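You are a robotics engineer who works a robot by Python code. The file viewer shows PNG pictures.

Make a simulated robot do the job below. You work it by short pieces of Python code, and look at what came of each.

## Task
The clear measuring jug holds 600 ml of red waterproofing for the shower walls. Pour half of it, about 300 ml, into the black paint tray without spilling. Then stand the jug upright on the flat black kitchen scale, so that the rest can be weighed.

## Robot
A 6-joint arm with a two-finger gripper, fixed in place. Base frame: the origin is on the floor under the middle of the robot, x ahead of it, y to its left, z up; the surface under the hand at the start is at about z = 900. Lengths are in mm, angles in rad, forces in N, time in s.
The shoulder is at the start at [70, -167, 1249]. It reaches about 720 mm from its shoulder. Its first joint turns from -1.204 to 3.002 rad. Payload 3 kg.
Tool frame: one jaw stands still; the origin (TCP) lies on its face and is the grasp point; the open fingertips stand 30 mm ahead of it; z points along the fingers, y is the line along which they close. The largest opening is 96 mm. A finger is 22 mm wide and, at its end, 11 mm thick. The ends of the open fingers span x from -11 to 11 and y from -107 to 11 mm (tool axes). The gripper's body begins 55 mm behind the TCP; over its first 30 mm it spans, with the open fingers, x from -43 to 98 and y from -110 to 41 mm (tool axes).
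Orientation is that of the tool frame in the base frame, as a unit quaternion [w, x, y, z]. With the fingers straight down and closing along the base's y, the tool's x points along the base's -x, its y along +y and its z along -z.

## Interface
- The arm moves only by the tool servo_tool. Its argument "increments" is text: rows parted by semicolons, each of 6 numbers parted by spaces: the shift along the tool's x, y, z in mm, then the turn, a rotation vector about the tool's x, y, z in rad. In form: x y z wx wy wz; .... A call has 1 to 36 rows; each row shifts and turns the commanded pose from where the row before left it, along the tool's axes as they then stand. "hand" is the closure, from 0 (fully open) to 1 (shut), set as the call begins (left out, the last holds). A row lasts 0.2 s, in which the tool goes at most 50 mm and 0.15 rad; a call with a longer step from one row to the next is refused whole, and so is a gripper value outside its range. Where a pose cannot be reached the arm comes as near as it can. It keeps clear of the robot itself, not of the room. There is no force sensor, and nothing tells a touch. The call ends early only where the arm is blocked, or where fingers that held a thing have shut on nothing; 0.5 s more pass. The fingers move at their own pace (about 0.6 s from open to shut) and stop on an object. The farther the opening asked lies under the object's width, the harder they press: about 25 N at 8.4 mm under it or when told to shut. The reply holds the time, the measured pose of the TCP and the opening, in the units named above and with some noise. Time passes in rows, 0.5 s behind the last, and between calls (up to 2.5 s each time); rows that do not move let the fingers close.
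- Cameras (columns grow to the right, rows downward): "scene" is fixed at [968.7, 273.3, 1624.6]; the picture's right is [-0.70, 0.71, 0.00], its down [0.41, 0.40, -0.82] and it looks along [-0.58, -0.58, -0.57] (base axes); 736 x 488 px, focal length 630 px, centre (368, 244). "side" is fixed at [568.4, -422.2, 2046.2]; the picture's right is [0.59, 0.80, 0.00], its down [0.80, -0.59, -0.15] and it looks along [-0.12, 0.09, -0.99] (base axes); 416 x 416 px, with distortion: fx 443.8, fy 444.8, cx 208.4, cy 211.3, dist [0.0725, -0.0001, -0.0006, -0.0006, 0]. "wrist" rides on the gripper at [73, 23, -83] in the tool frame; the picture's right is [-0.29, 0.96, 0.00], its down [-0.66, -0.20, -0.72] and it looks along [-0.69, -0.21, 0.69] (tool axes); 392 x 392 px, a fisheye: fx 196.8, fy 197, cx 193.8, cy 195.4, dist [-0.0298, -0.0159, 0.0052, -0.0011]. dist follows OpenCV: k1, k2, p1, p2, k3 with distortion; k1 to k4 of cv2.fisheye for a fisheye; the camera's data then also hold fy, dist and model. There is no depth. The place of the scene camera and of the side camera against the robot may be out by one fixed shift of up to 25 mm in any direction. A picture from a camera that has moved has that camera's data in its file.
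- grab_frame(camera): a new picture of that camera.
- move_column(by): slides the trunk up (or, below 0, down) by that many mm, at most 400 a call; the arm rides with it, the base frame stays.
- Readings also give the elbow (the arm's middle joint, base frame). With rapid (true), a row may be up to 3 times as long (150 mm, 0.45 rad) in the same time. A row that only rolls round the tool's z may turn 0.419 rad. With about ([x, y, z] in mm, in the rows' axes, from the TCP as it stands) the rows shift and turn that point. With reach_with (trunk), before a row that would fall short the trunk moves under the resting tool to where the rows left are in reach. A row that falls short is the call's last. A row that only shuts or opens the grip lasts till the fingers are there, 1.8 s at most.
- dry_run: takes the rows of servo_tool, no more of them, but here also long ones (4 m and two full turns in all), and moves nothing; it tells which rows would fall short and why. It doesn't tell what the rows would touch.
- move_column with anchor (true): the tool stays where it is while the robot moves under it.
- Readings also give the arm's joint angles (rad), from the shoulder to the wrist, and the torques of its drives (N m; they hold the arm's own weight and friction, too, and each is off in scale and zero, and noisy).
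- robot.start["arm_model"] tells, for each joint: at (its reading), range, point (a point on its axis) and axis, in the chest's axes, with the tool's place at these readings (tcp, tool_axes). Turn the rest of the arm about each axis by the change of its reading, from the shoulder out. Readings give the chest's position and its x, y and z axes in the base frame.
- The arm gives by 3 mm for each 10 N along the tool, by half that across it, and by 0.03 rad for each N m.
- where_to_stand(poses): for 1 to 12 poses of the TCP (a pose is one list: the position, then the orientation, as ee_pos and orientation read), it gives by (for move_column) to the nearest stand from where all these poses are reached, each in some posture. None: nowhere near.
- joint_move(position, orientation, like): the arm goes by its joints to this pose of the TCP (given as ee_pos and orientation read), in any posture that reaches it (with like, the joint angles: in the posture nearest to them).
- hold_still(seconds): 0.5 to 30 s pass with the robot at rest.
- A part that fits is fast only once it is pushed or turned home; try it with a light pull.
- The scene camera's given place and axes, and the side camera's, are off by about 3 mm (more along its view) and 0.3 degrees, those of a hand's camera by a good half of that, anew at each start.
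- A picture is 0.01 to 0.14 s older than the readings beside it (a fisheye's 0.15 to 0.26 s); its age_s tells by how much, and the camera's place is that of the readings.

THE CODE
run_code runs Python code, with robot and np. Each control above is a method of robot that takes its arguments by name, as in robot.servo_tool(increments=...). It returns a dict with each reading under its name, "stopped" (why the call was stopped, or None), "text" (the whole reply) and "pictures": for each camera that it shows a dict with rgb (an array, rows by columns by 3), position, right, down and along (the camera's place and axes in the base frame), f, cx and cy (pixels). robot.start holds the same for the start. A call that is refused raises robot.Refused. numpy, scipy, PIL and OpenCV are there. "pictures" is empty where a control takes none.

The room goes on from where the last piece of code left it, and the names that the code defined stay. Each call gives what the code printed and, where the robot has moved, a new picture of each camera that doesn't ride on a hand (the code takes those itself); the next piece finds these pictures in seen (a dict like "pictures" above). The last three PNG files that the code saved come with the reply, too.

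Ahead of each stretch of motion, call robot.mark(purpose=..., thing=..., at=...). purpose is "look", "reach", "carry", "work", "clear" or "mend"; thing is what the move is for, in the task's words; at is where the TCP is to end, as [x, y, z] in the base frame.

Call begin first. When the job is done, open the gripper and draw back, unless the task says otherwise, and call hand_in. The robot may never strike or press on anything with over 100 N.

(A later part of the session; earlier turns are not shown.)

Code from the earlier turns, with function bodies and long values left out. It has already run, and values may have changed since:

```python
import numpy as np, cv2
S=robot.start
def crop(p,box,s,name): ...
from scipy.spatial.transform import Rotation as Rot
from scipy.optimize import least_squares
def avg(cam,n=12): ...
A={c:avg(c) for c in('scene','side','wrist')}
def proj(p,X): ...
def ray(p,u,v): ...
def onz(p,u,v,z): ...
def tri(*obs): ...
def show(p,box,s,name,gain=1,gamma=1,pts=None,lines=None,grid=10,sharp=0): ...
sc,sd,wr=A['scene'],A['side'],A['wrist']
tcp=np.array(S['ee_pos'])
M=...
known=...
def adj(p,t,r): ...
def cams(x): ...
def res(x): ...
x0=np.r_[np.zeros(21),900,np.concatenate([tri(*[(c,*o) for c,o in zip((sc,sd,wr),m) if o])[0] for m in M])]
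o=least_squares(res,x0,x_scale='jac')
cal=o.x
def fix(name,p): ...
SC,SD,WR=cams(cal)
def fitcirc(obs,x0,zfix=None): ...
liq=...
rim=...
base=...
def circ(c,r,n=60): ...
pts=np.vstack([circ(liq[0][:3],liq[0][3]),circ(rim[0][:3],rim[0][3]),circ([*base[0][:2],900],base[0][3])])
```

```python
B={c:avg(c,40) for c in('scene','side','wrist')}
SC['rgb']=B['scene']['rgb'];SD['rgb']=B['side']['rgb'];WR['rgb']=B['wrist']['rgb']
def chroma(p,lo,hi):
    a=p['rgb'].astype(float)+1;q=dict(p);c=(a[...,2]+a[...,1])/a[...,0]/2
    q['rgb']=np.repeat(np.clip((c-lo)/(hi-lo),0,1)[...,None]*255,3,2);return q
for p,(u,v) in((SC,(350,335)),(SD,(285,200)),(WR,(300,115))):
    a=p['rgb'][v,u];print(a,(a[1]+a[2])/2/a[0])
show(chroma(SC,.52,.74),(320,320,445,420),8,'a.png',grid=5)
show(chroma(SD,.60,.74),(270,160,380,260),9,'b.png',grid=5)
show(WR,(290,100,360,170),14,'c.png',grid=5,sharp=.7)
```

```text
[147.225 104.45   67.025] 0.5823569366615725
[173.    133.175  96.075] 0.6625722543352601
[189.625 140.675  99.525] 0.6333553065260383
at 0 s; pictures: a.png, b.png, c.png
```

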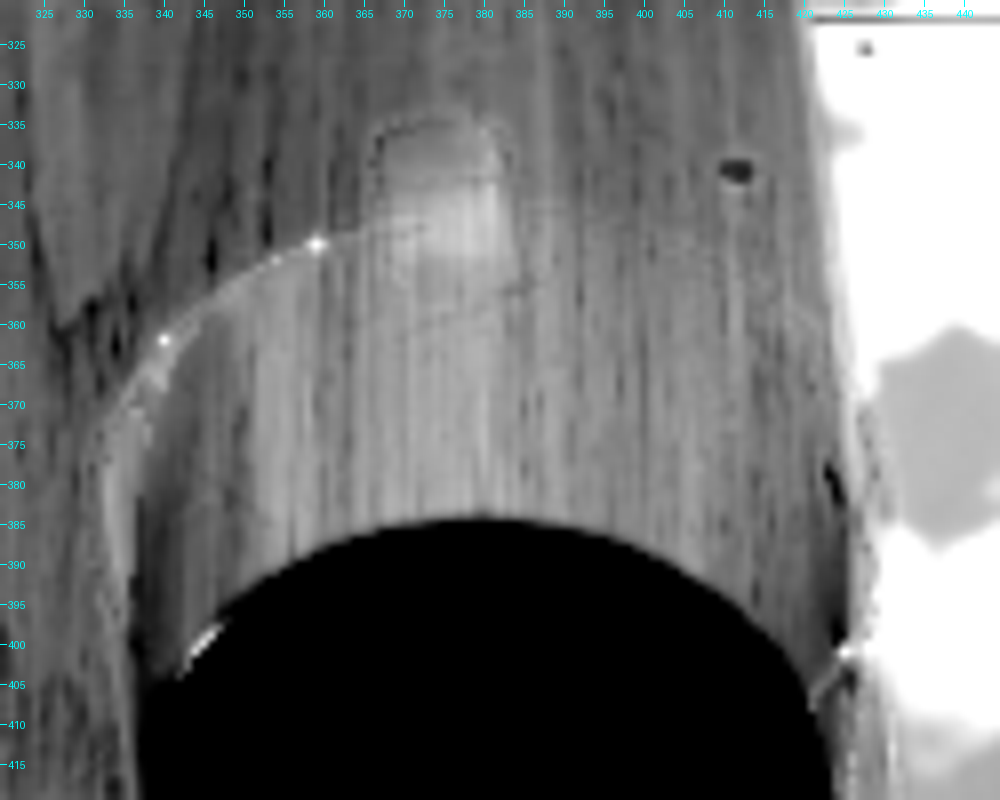

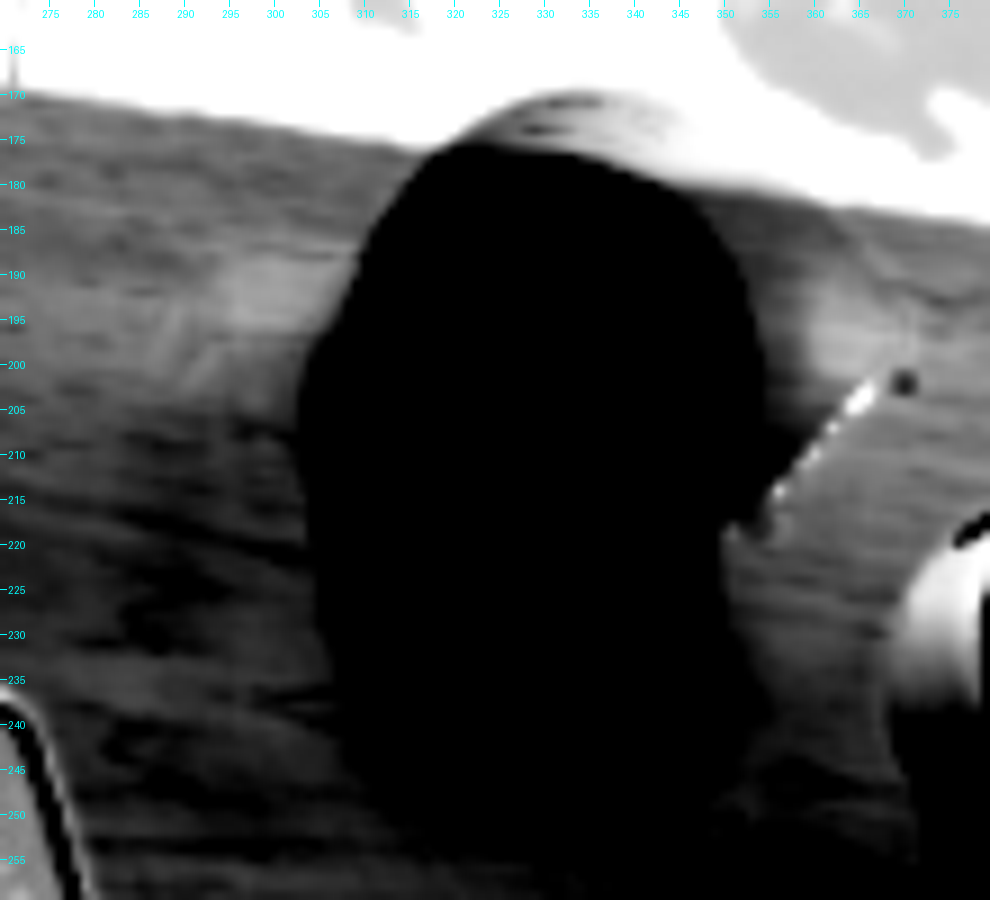

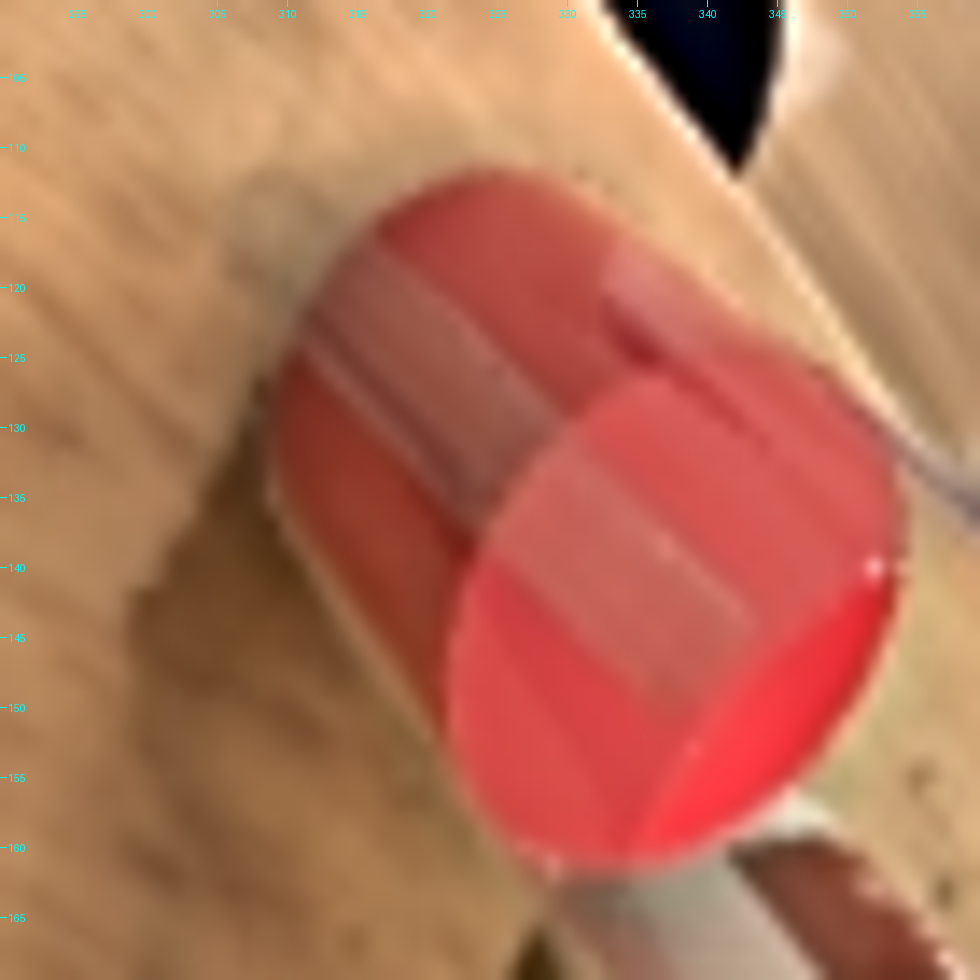

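```python
am=S['arm_model'];AT=np.array(am['at']);PT=np.array(am['point']);AX=np.array(am['axis']);RG=np.array(am['range'])
CH=np.array(S['chest position']);CA=np.array(S['chest axes']).T
def fk(q,dz=0,full=False):
    R=np.eye(3);t=np.zeros(3);P=[]
    for i in range(7):
        P.append(R@PT[i]+t)
        if i==2: continue
        Ri=Rot.from_rotvec(AX[i]/np.linalg.norm(AX[i])*(q[i]-AT[i])).as_matrix()
        t=t+R@(PT[i]-Ri@PT[i]);R=R@Ri
    o=CH+[0,0,dz]
    p=CA@(R@np.array(am['tcp'])+t)+o;Rt=CA@R@np.array(am['tool_axes']).T
    return (p,Rt,np.array(P)@CA.T+o) if full else (p,Rt)
J=[0,1,3,4,5,6]
def ik(p,R,q0,dz=0):
    def r(x):
        q=np.zeros(7);q[J]=x;a,b=fk(q,dz);return np.r_[a-p,200*Rot.from_matrix(b@R.T).as_rotvec()]
    o=least_squares(r,np.clip(np.array(q0)[J],RG[J,0]+1e-3,RG[J,1]-1e-3),bounds=(RG[J,0],RG[J,1]),max_nfev=60)
    q=np.zeros(7);q[J]=o.x;return q,np.linalg.norm(o.fun)
print(fk(AT,full=True))
for e in(0.04,.25,.5,.7,.9): 
    q=AT.copy();q[3]=e;P=fk(q,full=True)[2];print(e,np.linalg.norm(P[5]-P[1]))
Z=np.array([0,0,1.]);d2r=np.pi/180
def U(y):return np.array([np.cos(y*d2r),np.sin(y*d2r),0])
def Rtool(yaw,ph):
    u=U(yaw);z=u*np.cos(ph*d2r)-Z*np.sin(ph*d2r);x=u*np.sin(ph*d2r)+Z*np.cos(ph*d2r);return np.c_[x,np.cross(z,x),z]
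SH=np.array([70.4,-167,0]);tv=U(-45);tu=U(45)
def tf(X):X=np.array(X);return np.array([(X-SH)@tv,(X-SH)@tu,X[2]]).round(1)
for n,X in dict(ramp_low=tri((SC,218.5,204),(SD,63.5,295.5),(WR,58,133)),well_near=tri((SC,213,214),(SD,66,303)),well_far=tri((SC,160,215.5),(SD,59,350),(WR,62,165.5)),ramp_hi=tri((SC,303,193.5),(SD,73.5,221.5))).items():print(n,X,tf(X[0]))
for X in([248.8,-604.4,959.5],[444.5,-407.7,961.7],[680.4,-644.3,963.5],[488.2,-840.2,964.7]):print(tf(X))
JC=np.array([590.1,-80.1,900]);YAW=49.
def hb(s0,s1,z0,z1,w,JC=JC,yaw=YAW):
    u=U(yaw);v=np.cross(u,Z);L=[]
    for k in(-1,1):L.append([JC-u*s+Z*z+v*k*w/2 for s,z in((s0,z0),(s1,z0),(s1,z1),(s0,z1),(s0,z0))])
    for s,z in((s0,z0),(s1,z0),(s1,z1),(s0,z1)):L.append([JC-u*s+Z*z+v*k*w/2 for k in(-1,1)])
    return L
L=hb(83,96,25,128,21)+hb(58,83,118,128,21)
show(SC,(340,320,420,400),9,'a.png',sharp=2,lines=L)
show(SD,(280,170,340,220),12,'b.png',sharp=2,lines=L)
show(WR,(290,100,360,170),10,'c.png',sharp=.7,lines=L)
```

```text
(array([ 405.886, -373.126, 1220.236]), array([[-1.   , -0.001,  0.001],
       [-0.001,  1.   , -0.001],
       [-0.001, -0.001, -1.   ]]), array([[  70.4  , -102.801, 1249.907],
       [  70.4  , -167.101, 1249.84 ],
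       [  83.626, -225.434, 1300.982],
       [ 141.282, -361.728, 1413.499],
       [ 221.288, -396.659, 1425.369],
       [ 405.781, -372.92 , 1410.238],
       [ 405.853, -372.977, 1355.237]]))
0.04 527.2623051733332
0.25 524.7279293268813
0.5 514.2247334533881
0.7 500.06846736391066
0.9 480.95056642508007
ramp_low (array([ 393.3, -726.7,  928. ]), [1.2, 0.9, 1.6]) [ 624.1 -167.4  928. ]
well_near (array([ 406.1, -737.7,  905.2]), [1.6, 1.6]) [ 640.9 -166.2  905.2]
well_far (array([ 488.9, -809. ,  908. ]), [2.9, 2.0, 1.3]) [ 749.9 -158.   908. ]
ramp_hi (array([ 265.2, -605.6,  950.8]), [1.6, 1.6]) [ 447.9 -172.4  950.8]
[ 435.4 -183.1  959.5]
[434.7  94.3 961.7]
[768.8  93.8 963.5]
[ 771.5 -180.6  964.7]
at 0 s; pictures: a.png, b.png, c.png
```

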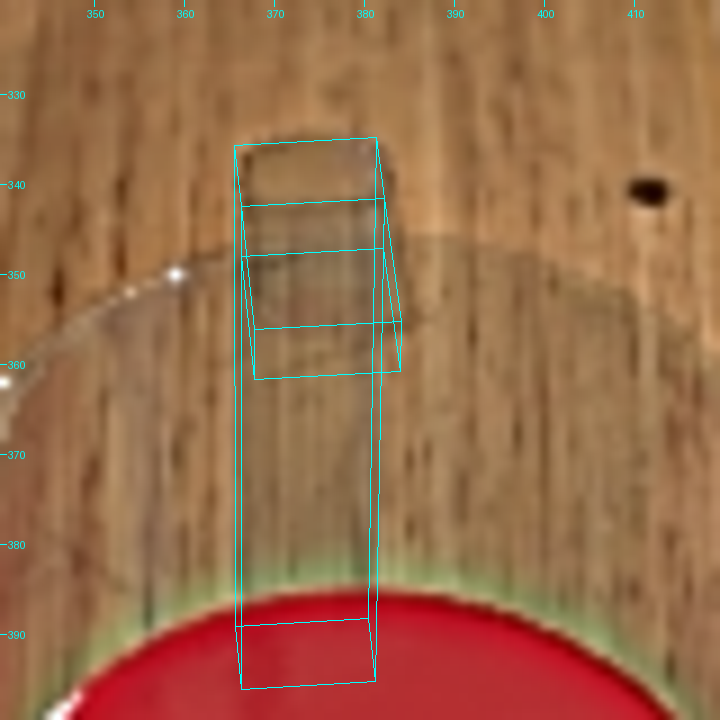

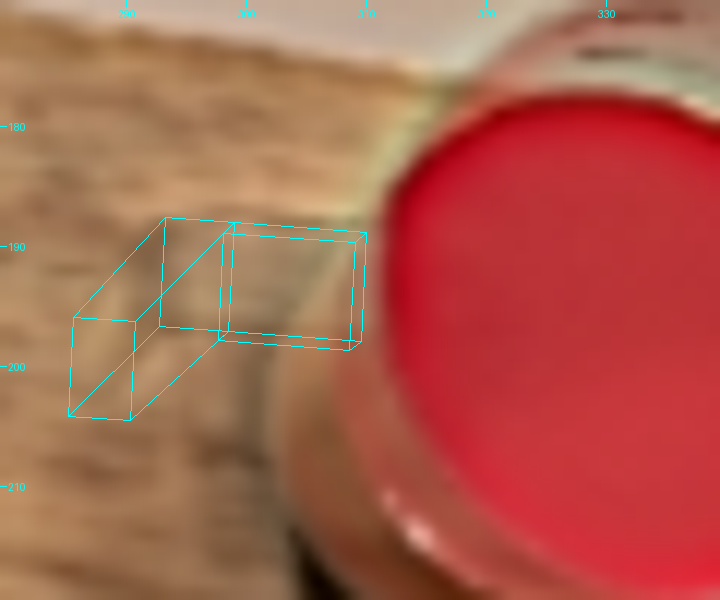

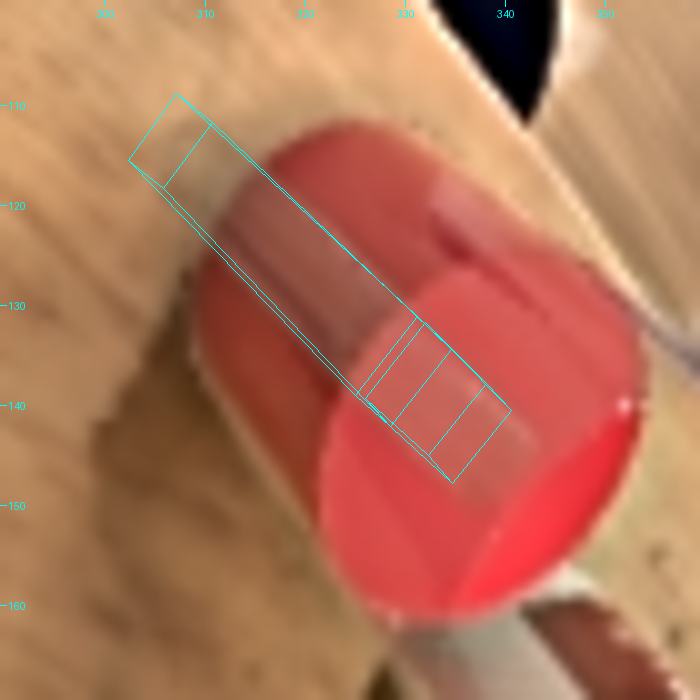

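```python
def Rjug(yaw,th):
    # jug axes: x to spout, y left, z up; tilted forward by th
    return Rot.from_euler('ZY',[yaw,th],degrees=True).as_matrix()
LIP=np.array([70.,0,143])
def grip(ph,h):
    s=56+30*np.cos(ph*d2r)+11*np.sin(ph*d2r)
    return np.array([-s,-10.5,h]),Rtool(0,ph)
def tool_from_base(c,yaw,th,G):
    R=Rjug(yaw,th);return np.array(c)+R@G[0],R@G[1]
def tool_from_lip(l,yaw,th,G):
    return tool_from_base(np.array(l)-Rjug(yaw,th)@LIP,yaw,th,G)
def quat(R):
    q=Rot.from_matrix(R).as_quat();return [float(q[3]),*map(float,q[:3])]
def allik(p,R,dz,n=14):
    rng=np.random.default_rng(0);out=[];best=1e9
    for i in range(n):
        q,e=ik(p,R,rng.uniform(RG[:,0],RG[:,1]),dz);best=min(best,e)
        if e<.5 and not any(np.abs(q-o).max()<.05 for o in out):out.append(q)
    return out,best
for ph,h in((30,70),):
  G=grip(ph,h)
  for dz in(0,-80):
    print('---',ph,h,dz)
    g=tool_from_base(JC,YAW,0,G)
    for n,(p,R) in dict(pre=(g[0]-70*g[1][:,2],g[1]),grasp=g,lift=tool_from_base(JC+[0,0,90],YAW,0,G),over=tool_from_lip(SH+660*tv-44*tu+1130*Z,-45,0,G),p40=tool_from_lip(SH+670*tv-44*tu+1050*Z,-45,40,G),p58=tool_from_lip(SH+655*tv-44*tu+1015*Z,-45,58,G),place=tool_from_base([655,-354,918.4],-20,0,G)).items():
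        o,b=allik(p,R,dz);print(n,p.round(),round(b,1))
        for q in o:print('    ',q.round(2),'elbow',fk(q,dz,True)[2][3].round(),'wrist',fk(q,dz,True)[2][5].round())
```

```text
--- 30 70 0
pre [ 501. -199. 1005.] 0.0
     [ 0.18  0.66  0.    1.48 -1.6   1.08 -1.1 ] elbow [ 135. -327. 1050.] wrist [ 393. -323. 1100.]
     [-1.05  2.56  0.    1.49 -1.88 -0.79  0.68] elbow [ 274. -312. 1335.] wrist [ 393. -323. 1100.]
     [ 0.13  0.62  0.    1.94  1.28 -1.12  2.51] elbow [ 125. -320. 1042.] wrist [ 393. -323. 1100.]
grasp [ 541. -153.  970.] 0.0
     [ 0.32  0.41  0.    1.29 -1.82  1.09 -1.19] elbow [ 172. -272. 1030.] wrist [ 433. -277. 1065.]
     [ 0.28  0.28  0.    1.73  1.02 -1.23  2.37] elbow [ 166. -239. 1015.] wrist [ 433. -277. 1065.]
lift [ 541. -153. 1060.] 0.0
     [ 0.43  0.5   0.    1.48 -1.86  1.23 -0.9 ] elbow [ 191. -292. 1051.] wrist [ 433. -277. 1155.]
     [ 0.39  0.34  0.    1.91  1.03 -1.39  2.61] elbow [ 190. -254. 1031.] wrist [ 433. -277. 1155.]
over [ 387. -561. 1057.] 54.7
p40 [ 387. -561. 1095.] 3.2
p58 [ 392. -566. 1110.] 0.0
     [ 1.1   1.09  0.    0.67 -2.69  1.94 -0.08] elbow [ 190. -400. 1220.] wrist [ 387. -561. 1300.]
     [-0.8   2.06  0.    0.62 -0.67  1.39 -0.03] elbow [ 179. -398. 1317.] wrist [ 387. -561. 1300.]
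     [-0.71  2.22  0.    0.98  2.45 -1.25 -2.83] elbow [ 194. -376. 1353.] wrist [ 388. -561. 1300.]
place [ 569. -334.  988.] 0.0
     [ 0.26  0.21  0.    1.62 -0.19 -0.9  -2.7 ] elbow [ 163. -222. 1009.] wrist [ 415. -278. 1083.]
--- 30 70 -80
pre [ 501. -199. 1005.] 0.0
     [ 0.3   0.77  0.    1.6  -1.59  1.16 -0.87] elbow [ 152. -350.  998.] wrist [ 393. -323. 1100.]
     [-0.67  2.23  0.    2.06  1.25  0.4  -2.76] elbow [ 192. -374. 1280.] wrist [ 393. -323. 1100.]
     [-0.73  2.51  0.    1.64 -2.12 -0.67  0.95] elbow [ 232. -322. 1309.] wrist [ 393. -323. 1100.]
     [ 0.24  0.77  0.    2.07  1.35 -1.17  2.73] elbow [ 142. -350.  993.] wrist [ 393. -323. 1100.]
grasp [ 541. -153.  970.] 0.0
     [ 0.41  0.49  0.    1.46 -1.85  1.21 -0.93] elbow [ 188. -290.  968.] wrist [ 433. -277. 1065.]
     [ 0.37  0.33  0.    1.89  1.02 -1.37  2.58] elbow [ 186. -252.  948.] wrist [ 433. -277. 1065.]
lift [ 541. -153. 1060.] 0.0
     [ 0.6   0.54  0.    1.54 -1.87  1.38 -0.71] elbow [ 221. -301. 1000.] wrist [ 433. -277. 1155.]
     [ 0.56  0.37  0.    1.97  1.06 -1.55  2.78] elbow [ 224. -263.  978.] wrist [ 433. -277. 1155.]
over [ 387. -561. 1057.] 69.1
p40 [ 387. -561. 1095.] 0.0
     [ 0.74  1.37  0.    1.11 -2.19  1.8   0.21] elbow [ 126. -424. 1149.] wrist [ 341. -515. 1274.]
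     [ 0.53  1.36  0.    1.53  1.09 -1.83 -2.49] elbow [ 122. -424. 1136.] wrist [ 341. -515. 1274.]
     [-0.    1.84  0.    1.07 -1.44  1.37  0.3 ] elbow [  98. -420. 1240.] wrist [ 341. -515. 1274.]
     [ 0.25  1.64  0.    1.56  1.4  -1.56 -2.4 ] elbow [  92. -429. 1195.] wrist [ 341. -515. 1274.]
p58 [ 392. -566. 1110.] 0.0
     [-0.8   2.16  0.    0.37 -0.62  1.64 -0.11] elbow [ 194. -386. 1251.] wrist [ 387. -561. 1300.]
     [-0.69  2.32  0.    0.76  2.53 -1.48 -2.92] elbow [ 205. -360. 1291.] wrist [ 388. -561. 1300.]
place [ 569. -334.  988.] 0.0
     [ 0.38  0.72  0.    1.73 -2.82  1.12  0.46] elbow [ 170. -340.  997.] wrist [ 415. -278. 1083.]
     [ 0.38  0.25  0.    1.78 -0.11 -1.17 -2.77] elbow [ 190. -231.  944.] wrist [ 415. -278. 1083.]
     [-0.87  2.41  0.    1.82  0.03 -0.68 -0.53] elbow [ 237. -343. 1275.] wrist [ 415. -278. 1083.]
at 0 s; pictures: none, as the robot has not moved
```

```python
def grip(ph,h,wall=50.5):
    s=wall+30*np.cos(ph*d2r)+11*np.sin(ph*d2r)
    return np.array([-s,-10.5,h]),Rtool(0,ph)
G=grip(38,55)
for dz in(0,50,100):
    print('dz',dz)
    q,e=ik(*tool_from_base(JC,YAW,0,G),[.3,.4,0,1.3,-1.8,1.1,-1.2],dz);print(' grasp',q.round(2),round(e,1))
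    for y in(20,5,-10):
        q,e=ik(*tool_from_base([655,-354,918.4],y,0,G),[.3,.7,0,1.5,-2.3,1.1,0],dz);print(' place',y,q.round(2),round(e,1))
    for yaw,uu in((-45,-30),(-35,-20),(-25,-10)):
        for th,vv,zz in((20,700,1095),(40,690,1045),(50,675,1022),(58,650,1005),(62,630,1000)):
            p,R=tool_from_lip(SH+vv*tv+uu*tu+zz*Z,yaw,th,G)
            q,e=ik(p,R,[.9,1.1,0,.8,-2.5,1.8,0],dz);print('  ',yaw,th,q.round(2),round(e,1),tf(p-190*R[:,2]))
```

```text
dz 0
 grasp [ 0.38  0.38  0.    1.27 -2.01  1.17 -1.09] 0.0
 place 20 [ 0.57  0.71  0.    0.76 -1.74  0.95 -1.15] 0.0
 place 5 [ 0.37  0.74  0.    1.14 -2.04  0.78 -0.54] 0.0
 place -10 [ 0.33  0.69  0.    1.39 -2.54  0.85  0.08] 0.0
   -45 20 [-0.08  1.6   0.    1.2  -1.77  1.02  0.49] 5.2 [ 427.4  -40.5 1225.1]
   -45 40 [ 0.71  1.18  0.    0.91 -2.33  1.7   0.13] 0.0 [ 478.3  -40.5 1260.4]
   -45 50 [ 1.01  1.07  0.    0.68 -2.62  1.88 -0.02] 0.0 [ 504.   -40.5 1270.9]
   -45 58 [ 1.16  1.03  0.    0.54 -2.79  1.98 -0.1 ] 0.0 [ 515.3  -40.5 1275.3]
   -45 62 [ 1.25  1.02  0.    0.45 -2.86  2.01 -0.13] 8.8 [ 514.4  -40.5 1279. ]
   -35 20 [-0.08  1.57  0.    1.05 -1.59  0.99  0.11] 13.6 [ 433.4  -77.7 1225.1]
   -35 40 [ 0.71  1.22  0.    0.82 -2.28  1.67 -0.12] 0.0 [ 483.4  -67.1 1260.4]
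   -35 50 [ 1.06  1.09  0.    0.6  -2.66  1.85 -0.26] 0.0 [ 508.4  -60.  1270.9]
   -35 58 [ 1.22  1.04  0.    0.47 -2.86  1.95 -0.33] 0.5 [ 519.1  -53.7 1275.3]
   -35 62 [ 1.22  1.04  0.    0.48 -2.86  2.01 -0.33] 6.6 [ 518.   -50.4 1279. ]
   -25 20 [-0.09  1.55  0.    0.89 -1.38  0.98 -0.3 ] 11.1 [ 447.4 -113.1 1225.1]
   -25 40 [ 0.83  1.2   0.    0.66 -2.35  1.65 -0.41] 0.0 [ 494.7  -92.3 1260.4]
   -25 50 [ 1.24  1.08  0.    0.4  -2.82  1.77 -0.55] 0.0 [ 517.9  -78.4 1270.9]
   -25 58 [ 1.21  1.07  0.    0.47 -2.86  1.91 -0.53] 7.2 [ 527.   -66.  1275.3]
   -25 62 [ 1.18  1.07  0.    0.52 -2.86  2.01 -0.51] 7.5 [ 525.   -59.4 1279. ]
dz 50
 grasp [ 0.36  0.33  0.    1.11 -1.98  1.08 -1.26] 0.0
 place 20 [ 0.6   0.64  0.    0.54 -1.67  0.88 -1.38] 0.0
 place 5 [ 0.36  0.65  0.    0.98 -1.97  0.67 -0.74] 0.0
 place -10 [ 0.3   0.61  0.    1.25 -2.55  0.7  -0.01] 0.0
   -45 20 [-0.13  1.5   0.    1.2  -1.86  0.92  0.52] 0.0 [ 427.4  -40.5 1225.1]
   -45 40 [ 0.57  1.16  0.    0.88 -2.26  1.57  0.15] 0.0 [ 478.3  -40.5 1260.4]
   -45 50 [ 0.86  1.06  0.    0.66 -2.52  1.75 -0.  ] 0.0 [ 504.   -40.5 1270.9]
   -45 58 [ 1.02  1.02  0.    0.52 -2.68  1.86 -0.07] 0.0 [ 515.3  -40.5 1275.3]
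   -45 62 [ 1.01  1.03  0.    0.53 -2.67  1.94 -0.07] 0.0 [ 514.4  -40.5 1279. ]
   -35 20 [-0.28  1.56  0.    1.06 -1.51  0.79  0.12] 7.0 [ 433.4  -77.7 1225.1]
   -35 40 [ 0.56  1.19  0.    0.8  -2.2   1.53 -0.11] 0.0 [ 483.4  -67.1 1260.4]
   -35 50 [ 0.91  1.08  0.    0.57 -2.55  1.72 -0.24] 0.0 [ 508.4  -60.  1270.9]
   -35 58 [ 1.09  1.03  0.    0.43 -2.76  1.82 -0.31] 0.0 [ 519.1  -53.7 1275.3]
   -35 62 [ 1.07  1.03  0.    0.47 -2.76  1.92 -0.3 ] 0.0 [ 518.   -50.4 1279. ]
   -25 20 [-0.31  1.53  0.    0.93 -1.24  0.78 -0.33] 4.4 [ 447.4 -113.1 1225.1]
   -25 40 [ 0.69  1.18  0.    0.63 -2.25  1.51 -0.41] 0.0 [ 494.7  -92.3 1260.4]
   -25 50 [ 1.1   1.07  0.    0.36 -2.71  1.65 -0.54] 0.0 [ 517.9  -78.4 1270.9]
   -25 58 [ 1.19  1.04  0.    0.32 -2.86  1.76 -0.54] 3.5 [ 527.   -66.  1275.3]
   -25 62 [ 1.15  1.04  0.    0.38 -2.86  1.86 -0.52] 2.7 [ 525.   -59.4 1279. ]
dz 100
 grasp [ 0.38  0.28  0.    0.88 -1.92  0.98 -1.47] 0.0
 place 20 [ 0.81  0.54  0.    0.03 -1.52  0.81 -1.82] 2.7
 place 5 [ 0.4   0.55  0.    0.74 -1.81  0.56 -1.04] 0.0
 place -10 [ 0.32  0.53  0.    1.05 -2.5   0.53 -0.17] 0.0
   -45 20 [-0.01  1.29  0.    1.14 -2.06  0.93  0.46] 0.0 [ 427.4  -40.5 1225.1]
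   -45 40 [ 0.5   1.1   0.    0.82 -2.26  1.44  0.13] 0.0 [ 478.3  -40.5 1260.4]
   -45 50 [ 0.79  1.02  0.    0.57 -2.49  1.61 -0.02] 0.0 [ 504.   -40.5 1270.9]
   -45 58 [ 0.96  0.99  0.    0.41 -2.65  1.71 -0.09] 0.0 [ 515.3  -40.5 1275.3]
   -45 62 [ 0.95  1.    0.    0.44 -2.64  1.8  -0.08] 0.0 [ 514.4  -40.5 1279. ]
   -35 20 [-0.15  1.36  0.    1.03 -1.73  0.78  0.1 ] 0.0 [ 433.4  -77.7 1225.1]
   -35 40 [ 0.5   1.13  0.    0.73 -2.2   1.4  -0.13] 0.0 [ 483.4  -67.1 1260.4]
   -35 50 [ 0.85  1.04  0.    0.47 -2.52  1.58 -0.27] 0.0 [ 508.4  -60.  1270.9]
   -35 58 [ 1.08  1.    0.    0.26 -2.77  1.65 -0.33] 0.0 [ 519.1  -53.7 1275.3]
   -35 62 [ 1.03  1.    0.    0.34 -2.75  1.76 -0.31] 0.0 [ 518.   -50.4 1279. ]
   -25 20 [-0.08  1.3   0.    0.86 -1.53  0.81 -0.36] 0.0 [ 447.4 -113.1 1225.1]
   -25 40 [ 0.63  1.12  0.    0.54 -2.24  1.38 -0.45] 0.0 [ 494.7  -92.3 1260.4]
   -25 50 [ 1.16  1.03  0.    0.11 -2.77  1.44 -0.59] 0.9 [ 517.9  -78.4 1270.9]
   -25 58 [ 1.18  1.01  0.    0.15 -2.86  1.58 -0.56] 5.5 [ 527.   -66.  1275.3]
   -25 62 [ 1.13  1.    0.    0.23 -2.86  1.69 -0.53] 3.4 [ 525.   -59.4 1279. ]
at 0 s; pictures: none, as the robot has not moved
```

```python
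def boxpts(x,y,z,n=4):
    return np.array([[a,b,c] for a in np.linspace(*x,n) for b in np.linspace(*y,n) for c in np.linspace(*z,n)])
GP=np.vstack([boxpts((-11,11),(0,14),(-55,30)),boxpts((-11,11),(-110,-96),(-55,30)),boxpts((-43,45),(-110,41),(-150,-55),6),boxpts((48,98),(0,48),(-110,-58))])
def clear(p,R):
    W=GP@R.T+p
    def cyl(c,r,top):
        a=np.linalg.norm(W[:,:2]-c[:2],axis=1)-r;b=W[:,2]-top
        return np.min(np.where((a>0)&(b>0),np.hypot(a,b),np.maximum(a,b)))
    return np.array([cyl(JC,60,1043),cyl(JC-90*U(YAW),15,1036),W[:,2].min()]).round()
g=tool_from_base(JC,YAW,0,G)
pre=(g[0]-95*g[1][:,2]+14*g[1][:,1],g[1])
DZ=65
qpre,e=ik(*pre,[.3,.4,0,1.3,-1.8,1.1,-1.2],DZ);print(pre[0],qpre,e)
for t in np.linspace(0,1,13):
    p,R,P=fk(AT+(qpre-AT)*t,DZ,True);print(round(t,2),p.round(),clear(p,R),P[3].round())
poses=[pre,g,tool_from_lip(SH+690*tv-30*tu+1045*Z,-45,40,G),tool_from_lip(SH+650*tv-30*tu+1005*Z,-45,58,G),tool_from_base([655,-354,918.4],-5,0,G)]
print(robot.where_to_stand(poses=[[*map(float,p),*quat(R)] for p,R in poses])['text'])
```

```text
[ 506.394 -213.737 1013.488] [ 0.226  0.592  0.     1.315 -1.75   1.137 -1.182] 1.3279114607608566e-13
0.0 [ 406. -373. 1285.] [ 342.  314. 1255.] [ 141. -362. 1478.]
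0.08 [ 403. -394. 1264.] [ 345.  314. 1229.] [ 128. -385. 1452.]
0.17 [ 401. -410. 1239.] [ 344.  311. 1205.] [ 117. -404. 1423.]
0.25 [ 401. -419. 1211.] [ 340.  305. 1178.] [ 108. -417. 1390.]
0.33 [ 403. -422. 1181.] [ 330.  294. 1147.] [ 102. -426. 1355.]
0.42 [ 408. -419. 1150.] [ 290.  264. 1116.] [  98. -430. 1319.]
0.5 [ 416. -408. 1120.] [ 245.  219. 1086.] [  97. -428. 1283.]
0.58 [ 426. -391. 1092.] [ 203.  173. 1058.] [ 100. -421. 1247.]
0.67 [ 439. -367. 1066.] [ 166.  131. 1032.] [ 105. -408. 1213.]
0.75 [ 454. -336. 1045.] [ 133.   95. 1010.] [ 112. -391. 1181.]
0.83 [ 471. -300. 1028.] [109.  68. 995.] [ 122. -369. 1153.]
0.92 [ 489. -259. 1018.] [ 97.  60. 986.] [ 134. -343. 1129.]
1.0 [ 506. -214. 1013.] [ 68.  28. 986.] [ 146. -314. 1109.]
by: None
at 0 s; pictures: scene, side
```

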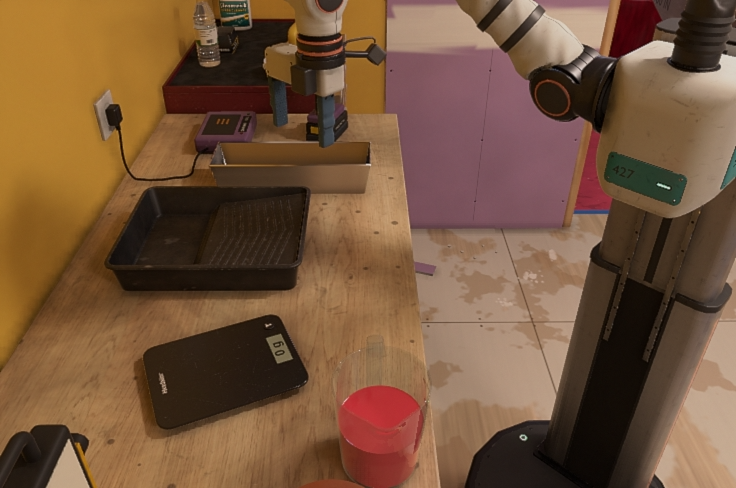

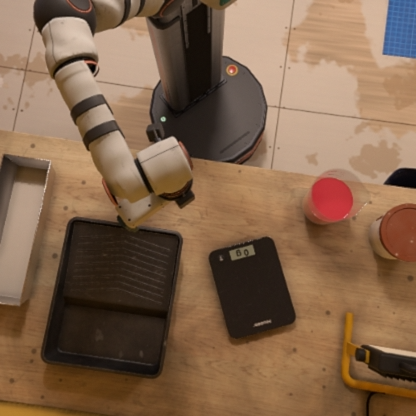

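```python
def wts(ps): return robot.where_to_stand(poses=[[*map(float,p),*quat(R)] for p,R in ps])['text']
for P_ in poses: print(P_[0].round(),wts([P_]))
for vv in(650,640,630,620,610,590):
    P_=tool_from_lip(SH+vv*tv-30*tu+1005*Z,-45,58,G);print(vv,tf(P_[0]-190*P_[1][:,2]),wts([P_]),'|',wts([g,P_]))
```

```text
[ 506. -214. 1013.] by: 0.0
[ 545. -148.  955.] by: 0.0
[ 408. -562. 1075.] by: 0.0
[ 392. -546. 1086.] by: None
[ 573. -357.  973.] by: 0.0
650 [ 515.3  -40.5 1275.3] by: None | by: None
640 [ 505.3  -40.5 1275.3] by: 0.0 | by: 0.0
630 [ 495.3  -40.5 1275.3] by: 0.0 | by: 0.0
620 [ 485.3  -40.5 1275.3] by: 0.0 | by: 0.0
610 [ 475.3  -40.5 1275.3] by: 0.0 | by: 0.0
590 [ 455.3  -40.5 1275.3] by: 0.0 | by: 0.0
at 0 s; pictures: scene, side
```

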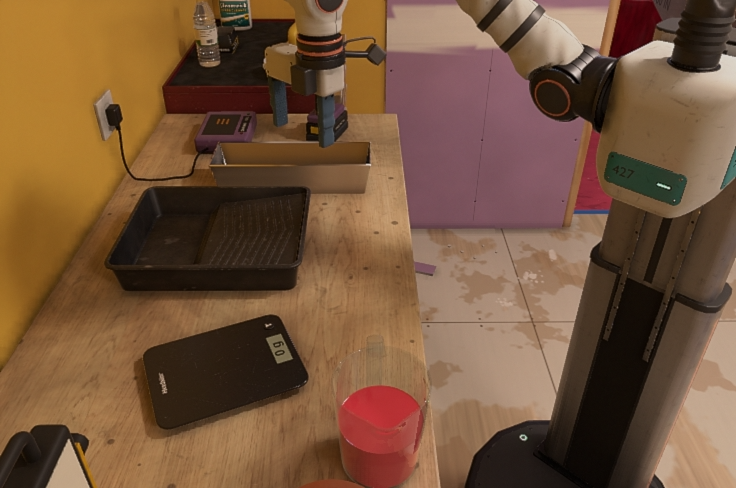

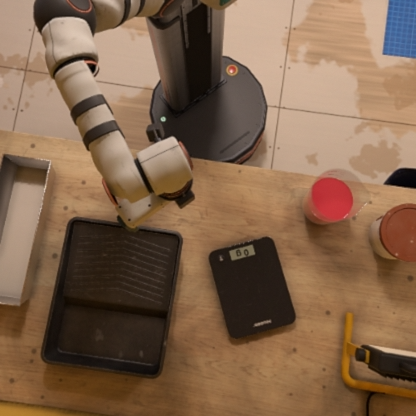

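```python
G=grip(36,56);g=tool_from_base(JC,YAW,0,G)
pre=(g[0]-95*g[1][:,2]+14*g[1][:,1],g[1])
qpre,e=ik(*pre,[.3,.4,0,1.3,-1.8,1.1,-1.2],60)
robot.mark(purpose='reach',thing='handle of the clear measuring jug',at=[float(x) for x in g[0]])
r=robot.move_column(by=60);print(r['text'])
r=robot.joint_move(position=[float(x) for x in pre[0]],orientation=quat(pre[1]),like=[float(x) for x in qpre]);print(r['text'],pre[0],quat(pre[1]))
W1=avg('wrist',16)
show(W1,(0,0,392,392),3,'a.png',grid=20)
```

```text
t: 1.3
ee_pos: [407.1, -376.0, 1278.0]
orientation: [0.0, 0.0, 1.0, 0.002]
grip_width: 96.4
joint angles: [-0.257, 2.306, 0.0, 1.325, -0.805, 1.482, 2.958]
joint torques: [8.71, 10.47, -0.01, -3.34, 0.76, 0.11, -0.01]
elbow: [141.5, -363.0, 1473.0]
trunk travel left (down, up): [-887.0, 53.0]
chest position: [0.5, -3.8, 1309.2]
chest axes: [[1.0, 0.0, -0.0006], [0.0, 1.0, 0.0026], [0.0006, -0.0026, 1.0]]
t: 6.1
ee_pos: [504.7, -217.0, 1012.1]
orientation: [-0.187, 0.812, 0.368, 0.413]
grip_width: 96.4
joint angles: [0.204, 0.607, 0.0, 1.339, -1.703, 1.114, -1.189]
joint torques: [8.24, 7.38, 0.05, 4.74, 1.5, -0.16, 0.24]
elbow: [141.9, -319.8, 1102.8]
trunk travel left (down, up): [-887.0, 53.0]
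chest position: [0.0, -2.1, 1307.4]
chest axes: [[1.0, 0.0, -0.0005], [0.0, 1.0, 0.0021], [0.0005, -0.0021, 1.0]] [ 504.872 -215.488 1011.84 ] [-0.18826679247211914, 0.8107814291097387, 0.36949438474353896, 0.413113772108875]
at 6 s; pictures: scene, side, a.png
```

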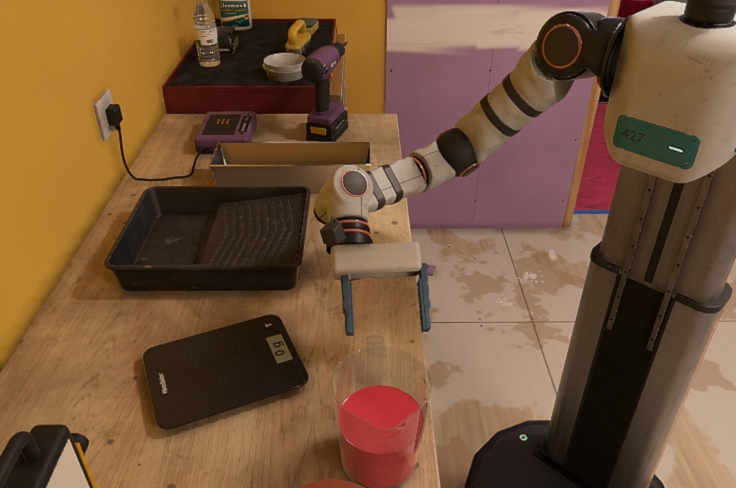

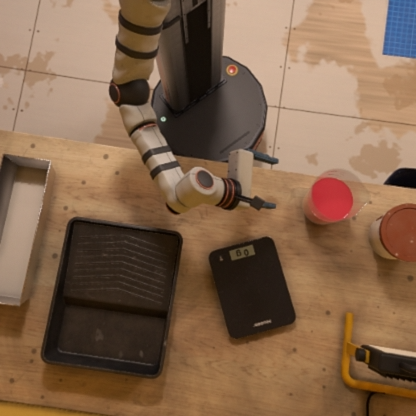

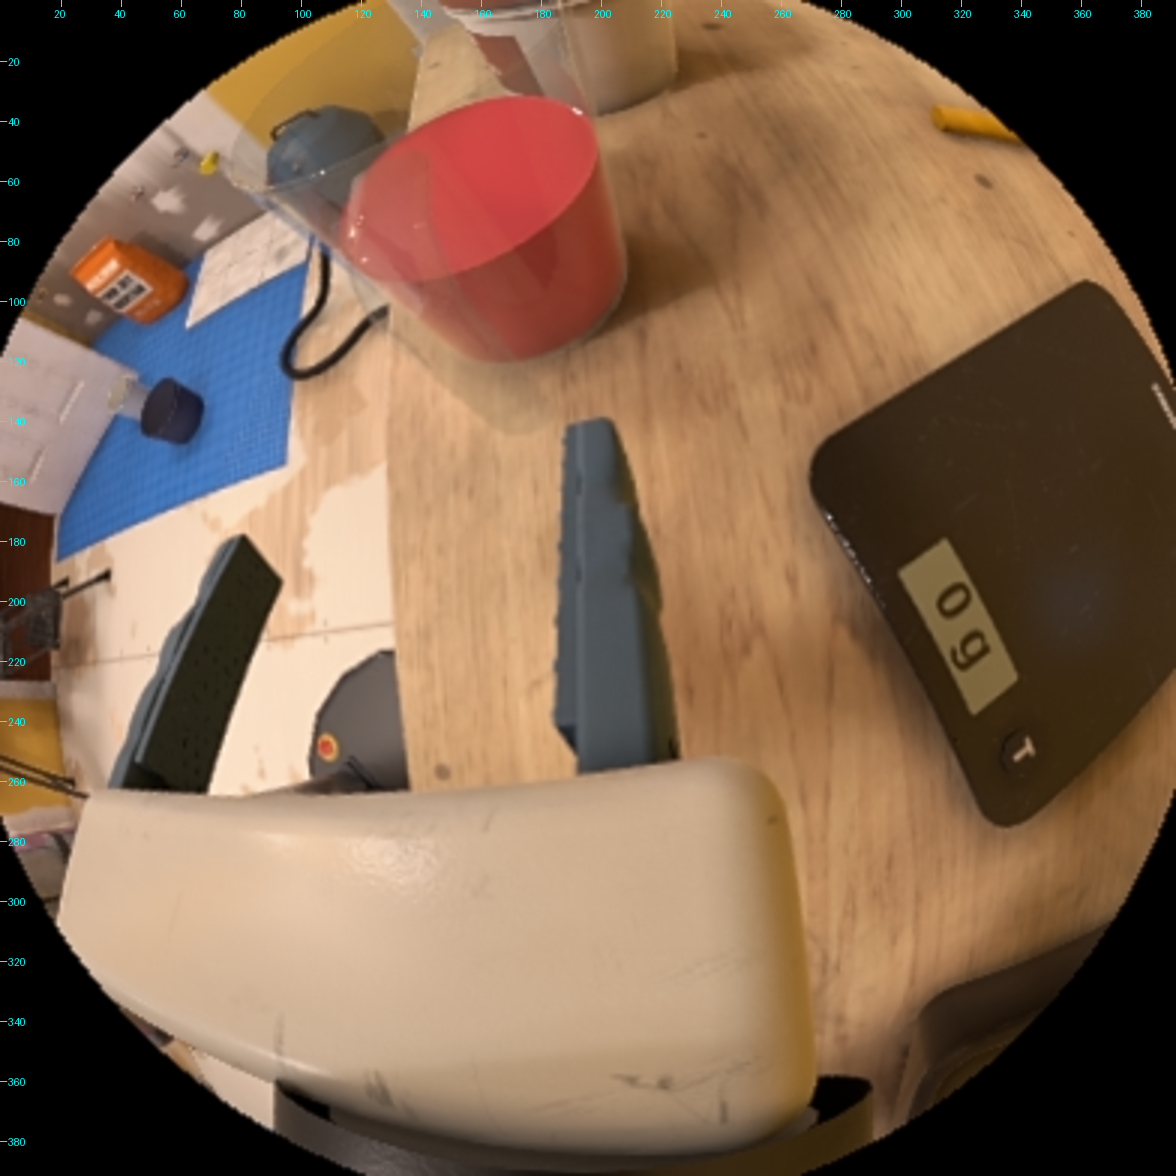

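```python
pts=np.vstack([circ(liq[0][:3],liq[0][3]),circ(rim[0][:3],rim[0][3]),circ([*base[0][:2],900],base[0][3])])
L=hb(86,100,32,126,21)+hb(58,86,125,135,21)
show(W1,(65,15,220,160),7,'a.png',sharp=2,grid=10)
show(W1,(65,15,220,160),7,'b.png',sharp=1,pts=pts,lines=L)
print(proj(W1,cal[22:].reshape(-1,3)[:7]))
S1=fix('scene',avg('scene',8))
def pose(r):
    q=r['orientation'];return np.array(r['ee_pos'],float),Rot.from_quat([*q[1:],q[0]]).as_matrix()
p,R=pose(r)
show(S1,(300,200,450,400),5,'c.png',pts=[p+R@[x,y,30] for x in(-11,11) for y in(0,11,-96,-107)],gamma=.8)
```

```text
[[326.326 240.808]
 [342.351 227.199]
 [317.732 178.99 ]
 [300.75  191.569]
 [150.258 258.534]
 [383.488  99.247]
 [329.888  61.905]]
at 6 s; pictures: a.png, b.png, c.png
```

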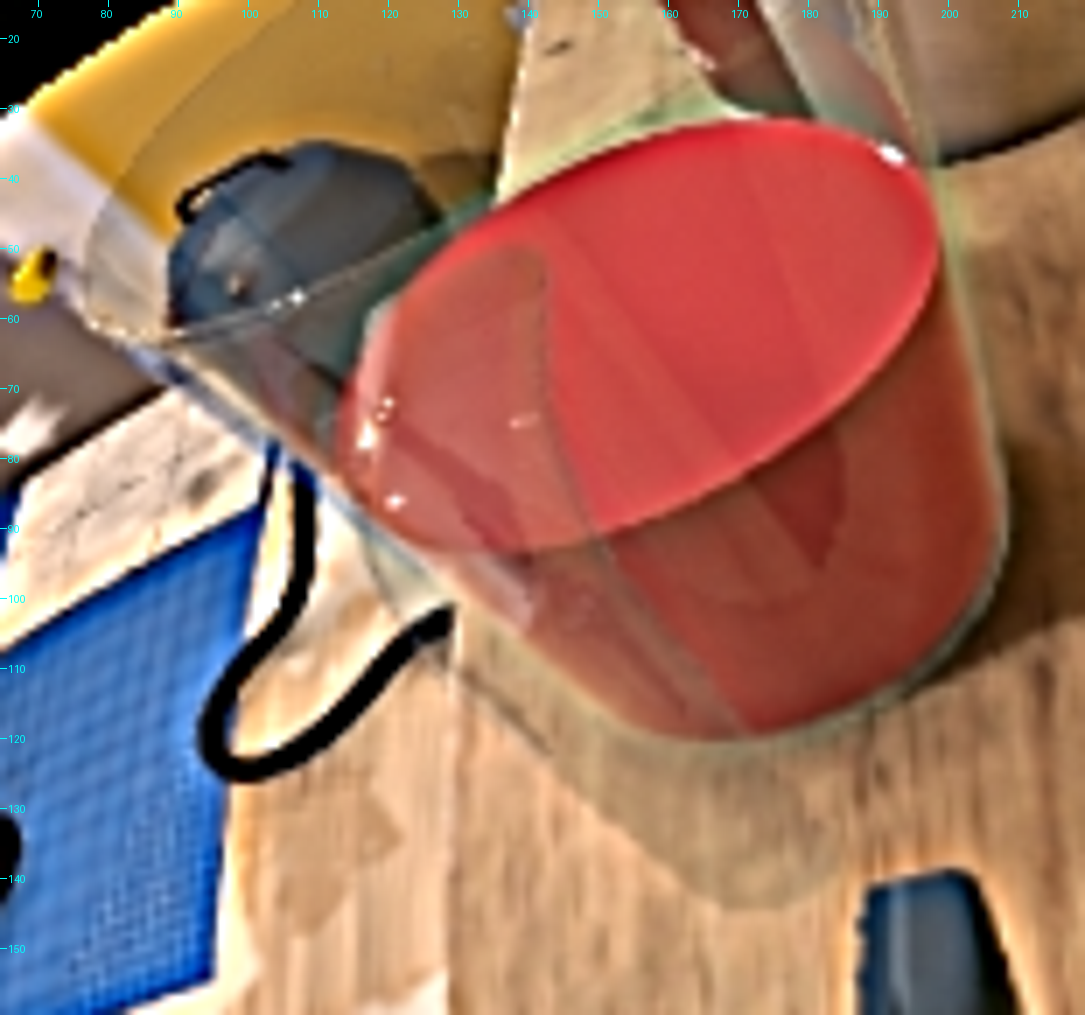

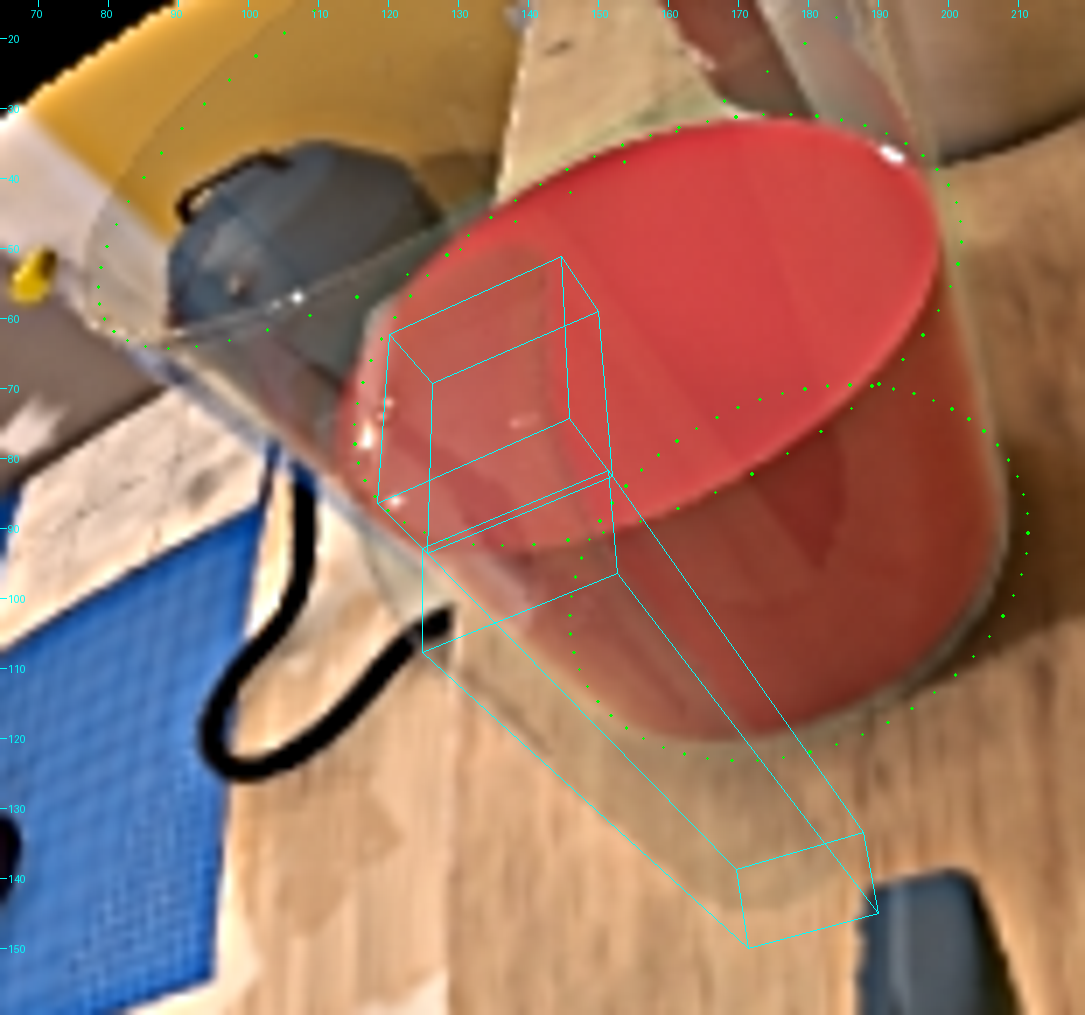

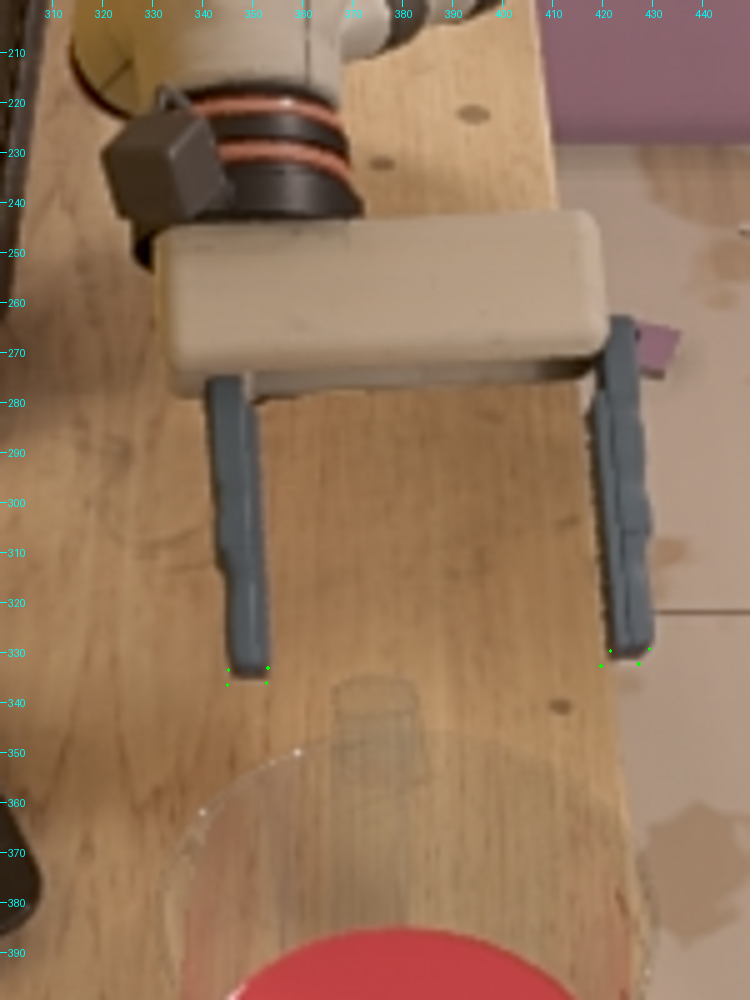

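```python
p1,R1=pose(r);p0,R0=pose(S)
M2=[m+(w,) for m,w in zip(M,[(324,237.7),(339,225),(314.5,179),(298.5,190),(147,256.5),None,(327.3,59.7),None,None,None])]
known2=known+[(p1+R1@[0,5.5,30],(349.3,333.3)),(p1+R1@[0,-101.5,30],(425.2,329.6))]
liqobs=[[(380,385),(337.5,418),(380,453.3),(423,420),(350,394),(410,396.5),(350,443),(400,450)],[(329,177),(352.5,199),(330,221),(307.3,199),(345,183.5),(314,214)],[(321.5,149),(333,162),(354.3,137),(342,125.5),(327,135),(348,154)],
 [(175,31.5),(198.6,48),(190,68),(170,82),(150,90.3),(133,93),(112.3,77),(122,55),(140,41),(155,34.5)]]
rimobs=[[(331.5,382),(431,385),(380,345.5),(359,349.5),(340,361.5),(410,353),(428,401)],[(337,168.5),(320,175),(310.5,195),(355,176),(320,213.5)],[(341,181.3)],[(76.5,53),(85,63.5),(106,57.5),(130,46),(89,30),(100,20.5)]]
baseobs=[[(341,460),(345,471),(355,481),(405,481),(414,470)],[(302,204),(321,224),(307,217)],[],[(208.5,91),(204,104),(195,112.5),(180,119.5)]]
def cams2(x): return adj(sc,x[:3]+x[3:6],x[6:9]),adj(sd,x[:3]+x[9:12],x[12:15]),adj(wr,R0@x[15:18],R0@x[18:21]),adj(W1,R1@x[15:18]+x[22:25],R1@x[18:21]+x[25:28])
def res2(x):
    C=cams2(x);r=[x[:3]/20,x[3:6]/2.5,x[6:9]/.004,x[9:12]/2.5,x[12:15]/.004,x[15:18]/1.5,x[18:21]/.004,x[22:25]/.7,x[25:28]/.003]
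    P=x[35:].reshape(-1,3)
    for m,X in zip(M2,P):
        for c,o in zip(C,m):
            if o is not None:r.append((proj(c,X)[0]-o)/.6)
    for X,o in known2:r.append((proj(C[0],X)[0]-o)/.7)
    r.append((P[4:9,2]-x[21])/.3); r.append((P[:4,2]-P[:4,2].mean())/.2)
    for obs,z,rad in((liqobs,x[30],x[31]),(rimobs,x[32],x[33]),(baseobs,x[21],x[34])):
        r.append([(np.linalg.norm(onz(c,u,v,z)[:2]-x[28:30])-rad)/1. for c,L in zip(C,obs) for u,v in L])
    return np.concatenate(r)
o=least_squares(res2,np.r_[cal[:22],np.zeros(6),590,-80,980,53,1043,59,49,cal[22:]],x_scale='jac');cal2=o.x
print(o.cost,cal2[:35],cal2[35:47])
C2=list(cams2(cal2));C2[0]['rgb']=SC['rgb'];C2[1]['rgb']=SD['rgb'];C2[2]['rgb']=WR['rgb']
JC=np.array([*cal2[28:30],cal2[21]])
# bar: elliptic column; silhouettes
sil=[(0,(366.3,340)),(0,(382.8,340)),(0,(366,370)),(0,(381,370)),(1,(291,192)),(1,(286,198)),(2,(320,120)),(2,(328,127.7)),(2,(312,125.5)),(2,(320,134.5)),(3,(130,111)),(3,(143,122)),(3,(160,138.5)),(3,(152,93)),(3,(162,106)),(3,(171,118))]
def rb(x):
    u=U(x[0]);v=np.cross(u,Z);out=[]
    for i,q in sil:
        c=C2[i];d=ray(c,*q);ax=Z-u*x[4];n=np.cross(d,ax);n/=np.linalg.norm(n)
        ctr=JC-u*x[1]+Z*75
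        out.append((abs((ctr-c['position'])@n)-(abs(x[2]/2*n@u)**1.5+abs(x[3]/2*n@v)**1.5)**(1/1.5))/(2 if i==1 else .5 if i==3 else 1))
    return np.r_[out,(x[2]-14)/3,x[4]/.05]
o=least_squares(rb,[49,93,14,21,0]);print(o.x,o.fun);hx=o.x
for i,q in((3,(175,140)),(2,(309,116))):
    d=ray(C2[i],*q);t=((JC-U(hx[0])*hx[1])-C2[i]['position'])[:2]@d[:2]/(d[:2]@d[:2]);print('bar bottom',C2[i]['position']+t*d)
print(tri((C2[3],175,139),(C2[2],309,116)))
L=hb(hx[1]-hx[2]/2,hx[1]+hx[2]/2,32,126,hx[3],JC,hx[0])
show(C2[3],(65,15,220,160),6,'b.png',sharp=1,lines=L,pts=np.vstack([circ([*JC[:2],cal2[30]],cal2[31]),circ([*JC[:2],cal2[32]],cal2[33]),circ(JC,cal2[34]),[p1+R1@[x,y,30] for x in(-11,11) for y in(0,11)]]))
```

```text
40.18999104866005 [   5.534    2.772  -16.616    1.8      0.066    0.322    0.001    0.003   -0.003   -1.713   -0.023   -0.581   -0.002    0.002   -0.001    0.924
    1.276    0.609   -0.002   -0.003   -0.002  900.263    0.232   -0.218    0.324   -0.002   -0.001   -0.003  591.856  -77.413  979.531   53.137
 1044.753   59.35    49.537] [ 544.464 -340.875  917.722  567.824 -349.809  917.708  589.609 -292.818  917.691  566.523 -283.495  917.739]
[48.795 93.83   9.802 21.566  0.015] [-0.372  0.804  0.052 -0.874 -1.639 -1.779  0.133  0.087  0.59   1.36   0.101 -0.588  0.942 -0.024 -0.261 -0.599 -1.399  0.302]
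bar bottom [ 529.67  -147.922  935.674]
bar bottom [ 530.083 -148.043  940.789]
(array([ 530. , -148.9,  940.7]), [0.8, 0.8])
at 6 s; pictures: b.png
```

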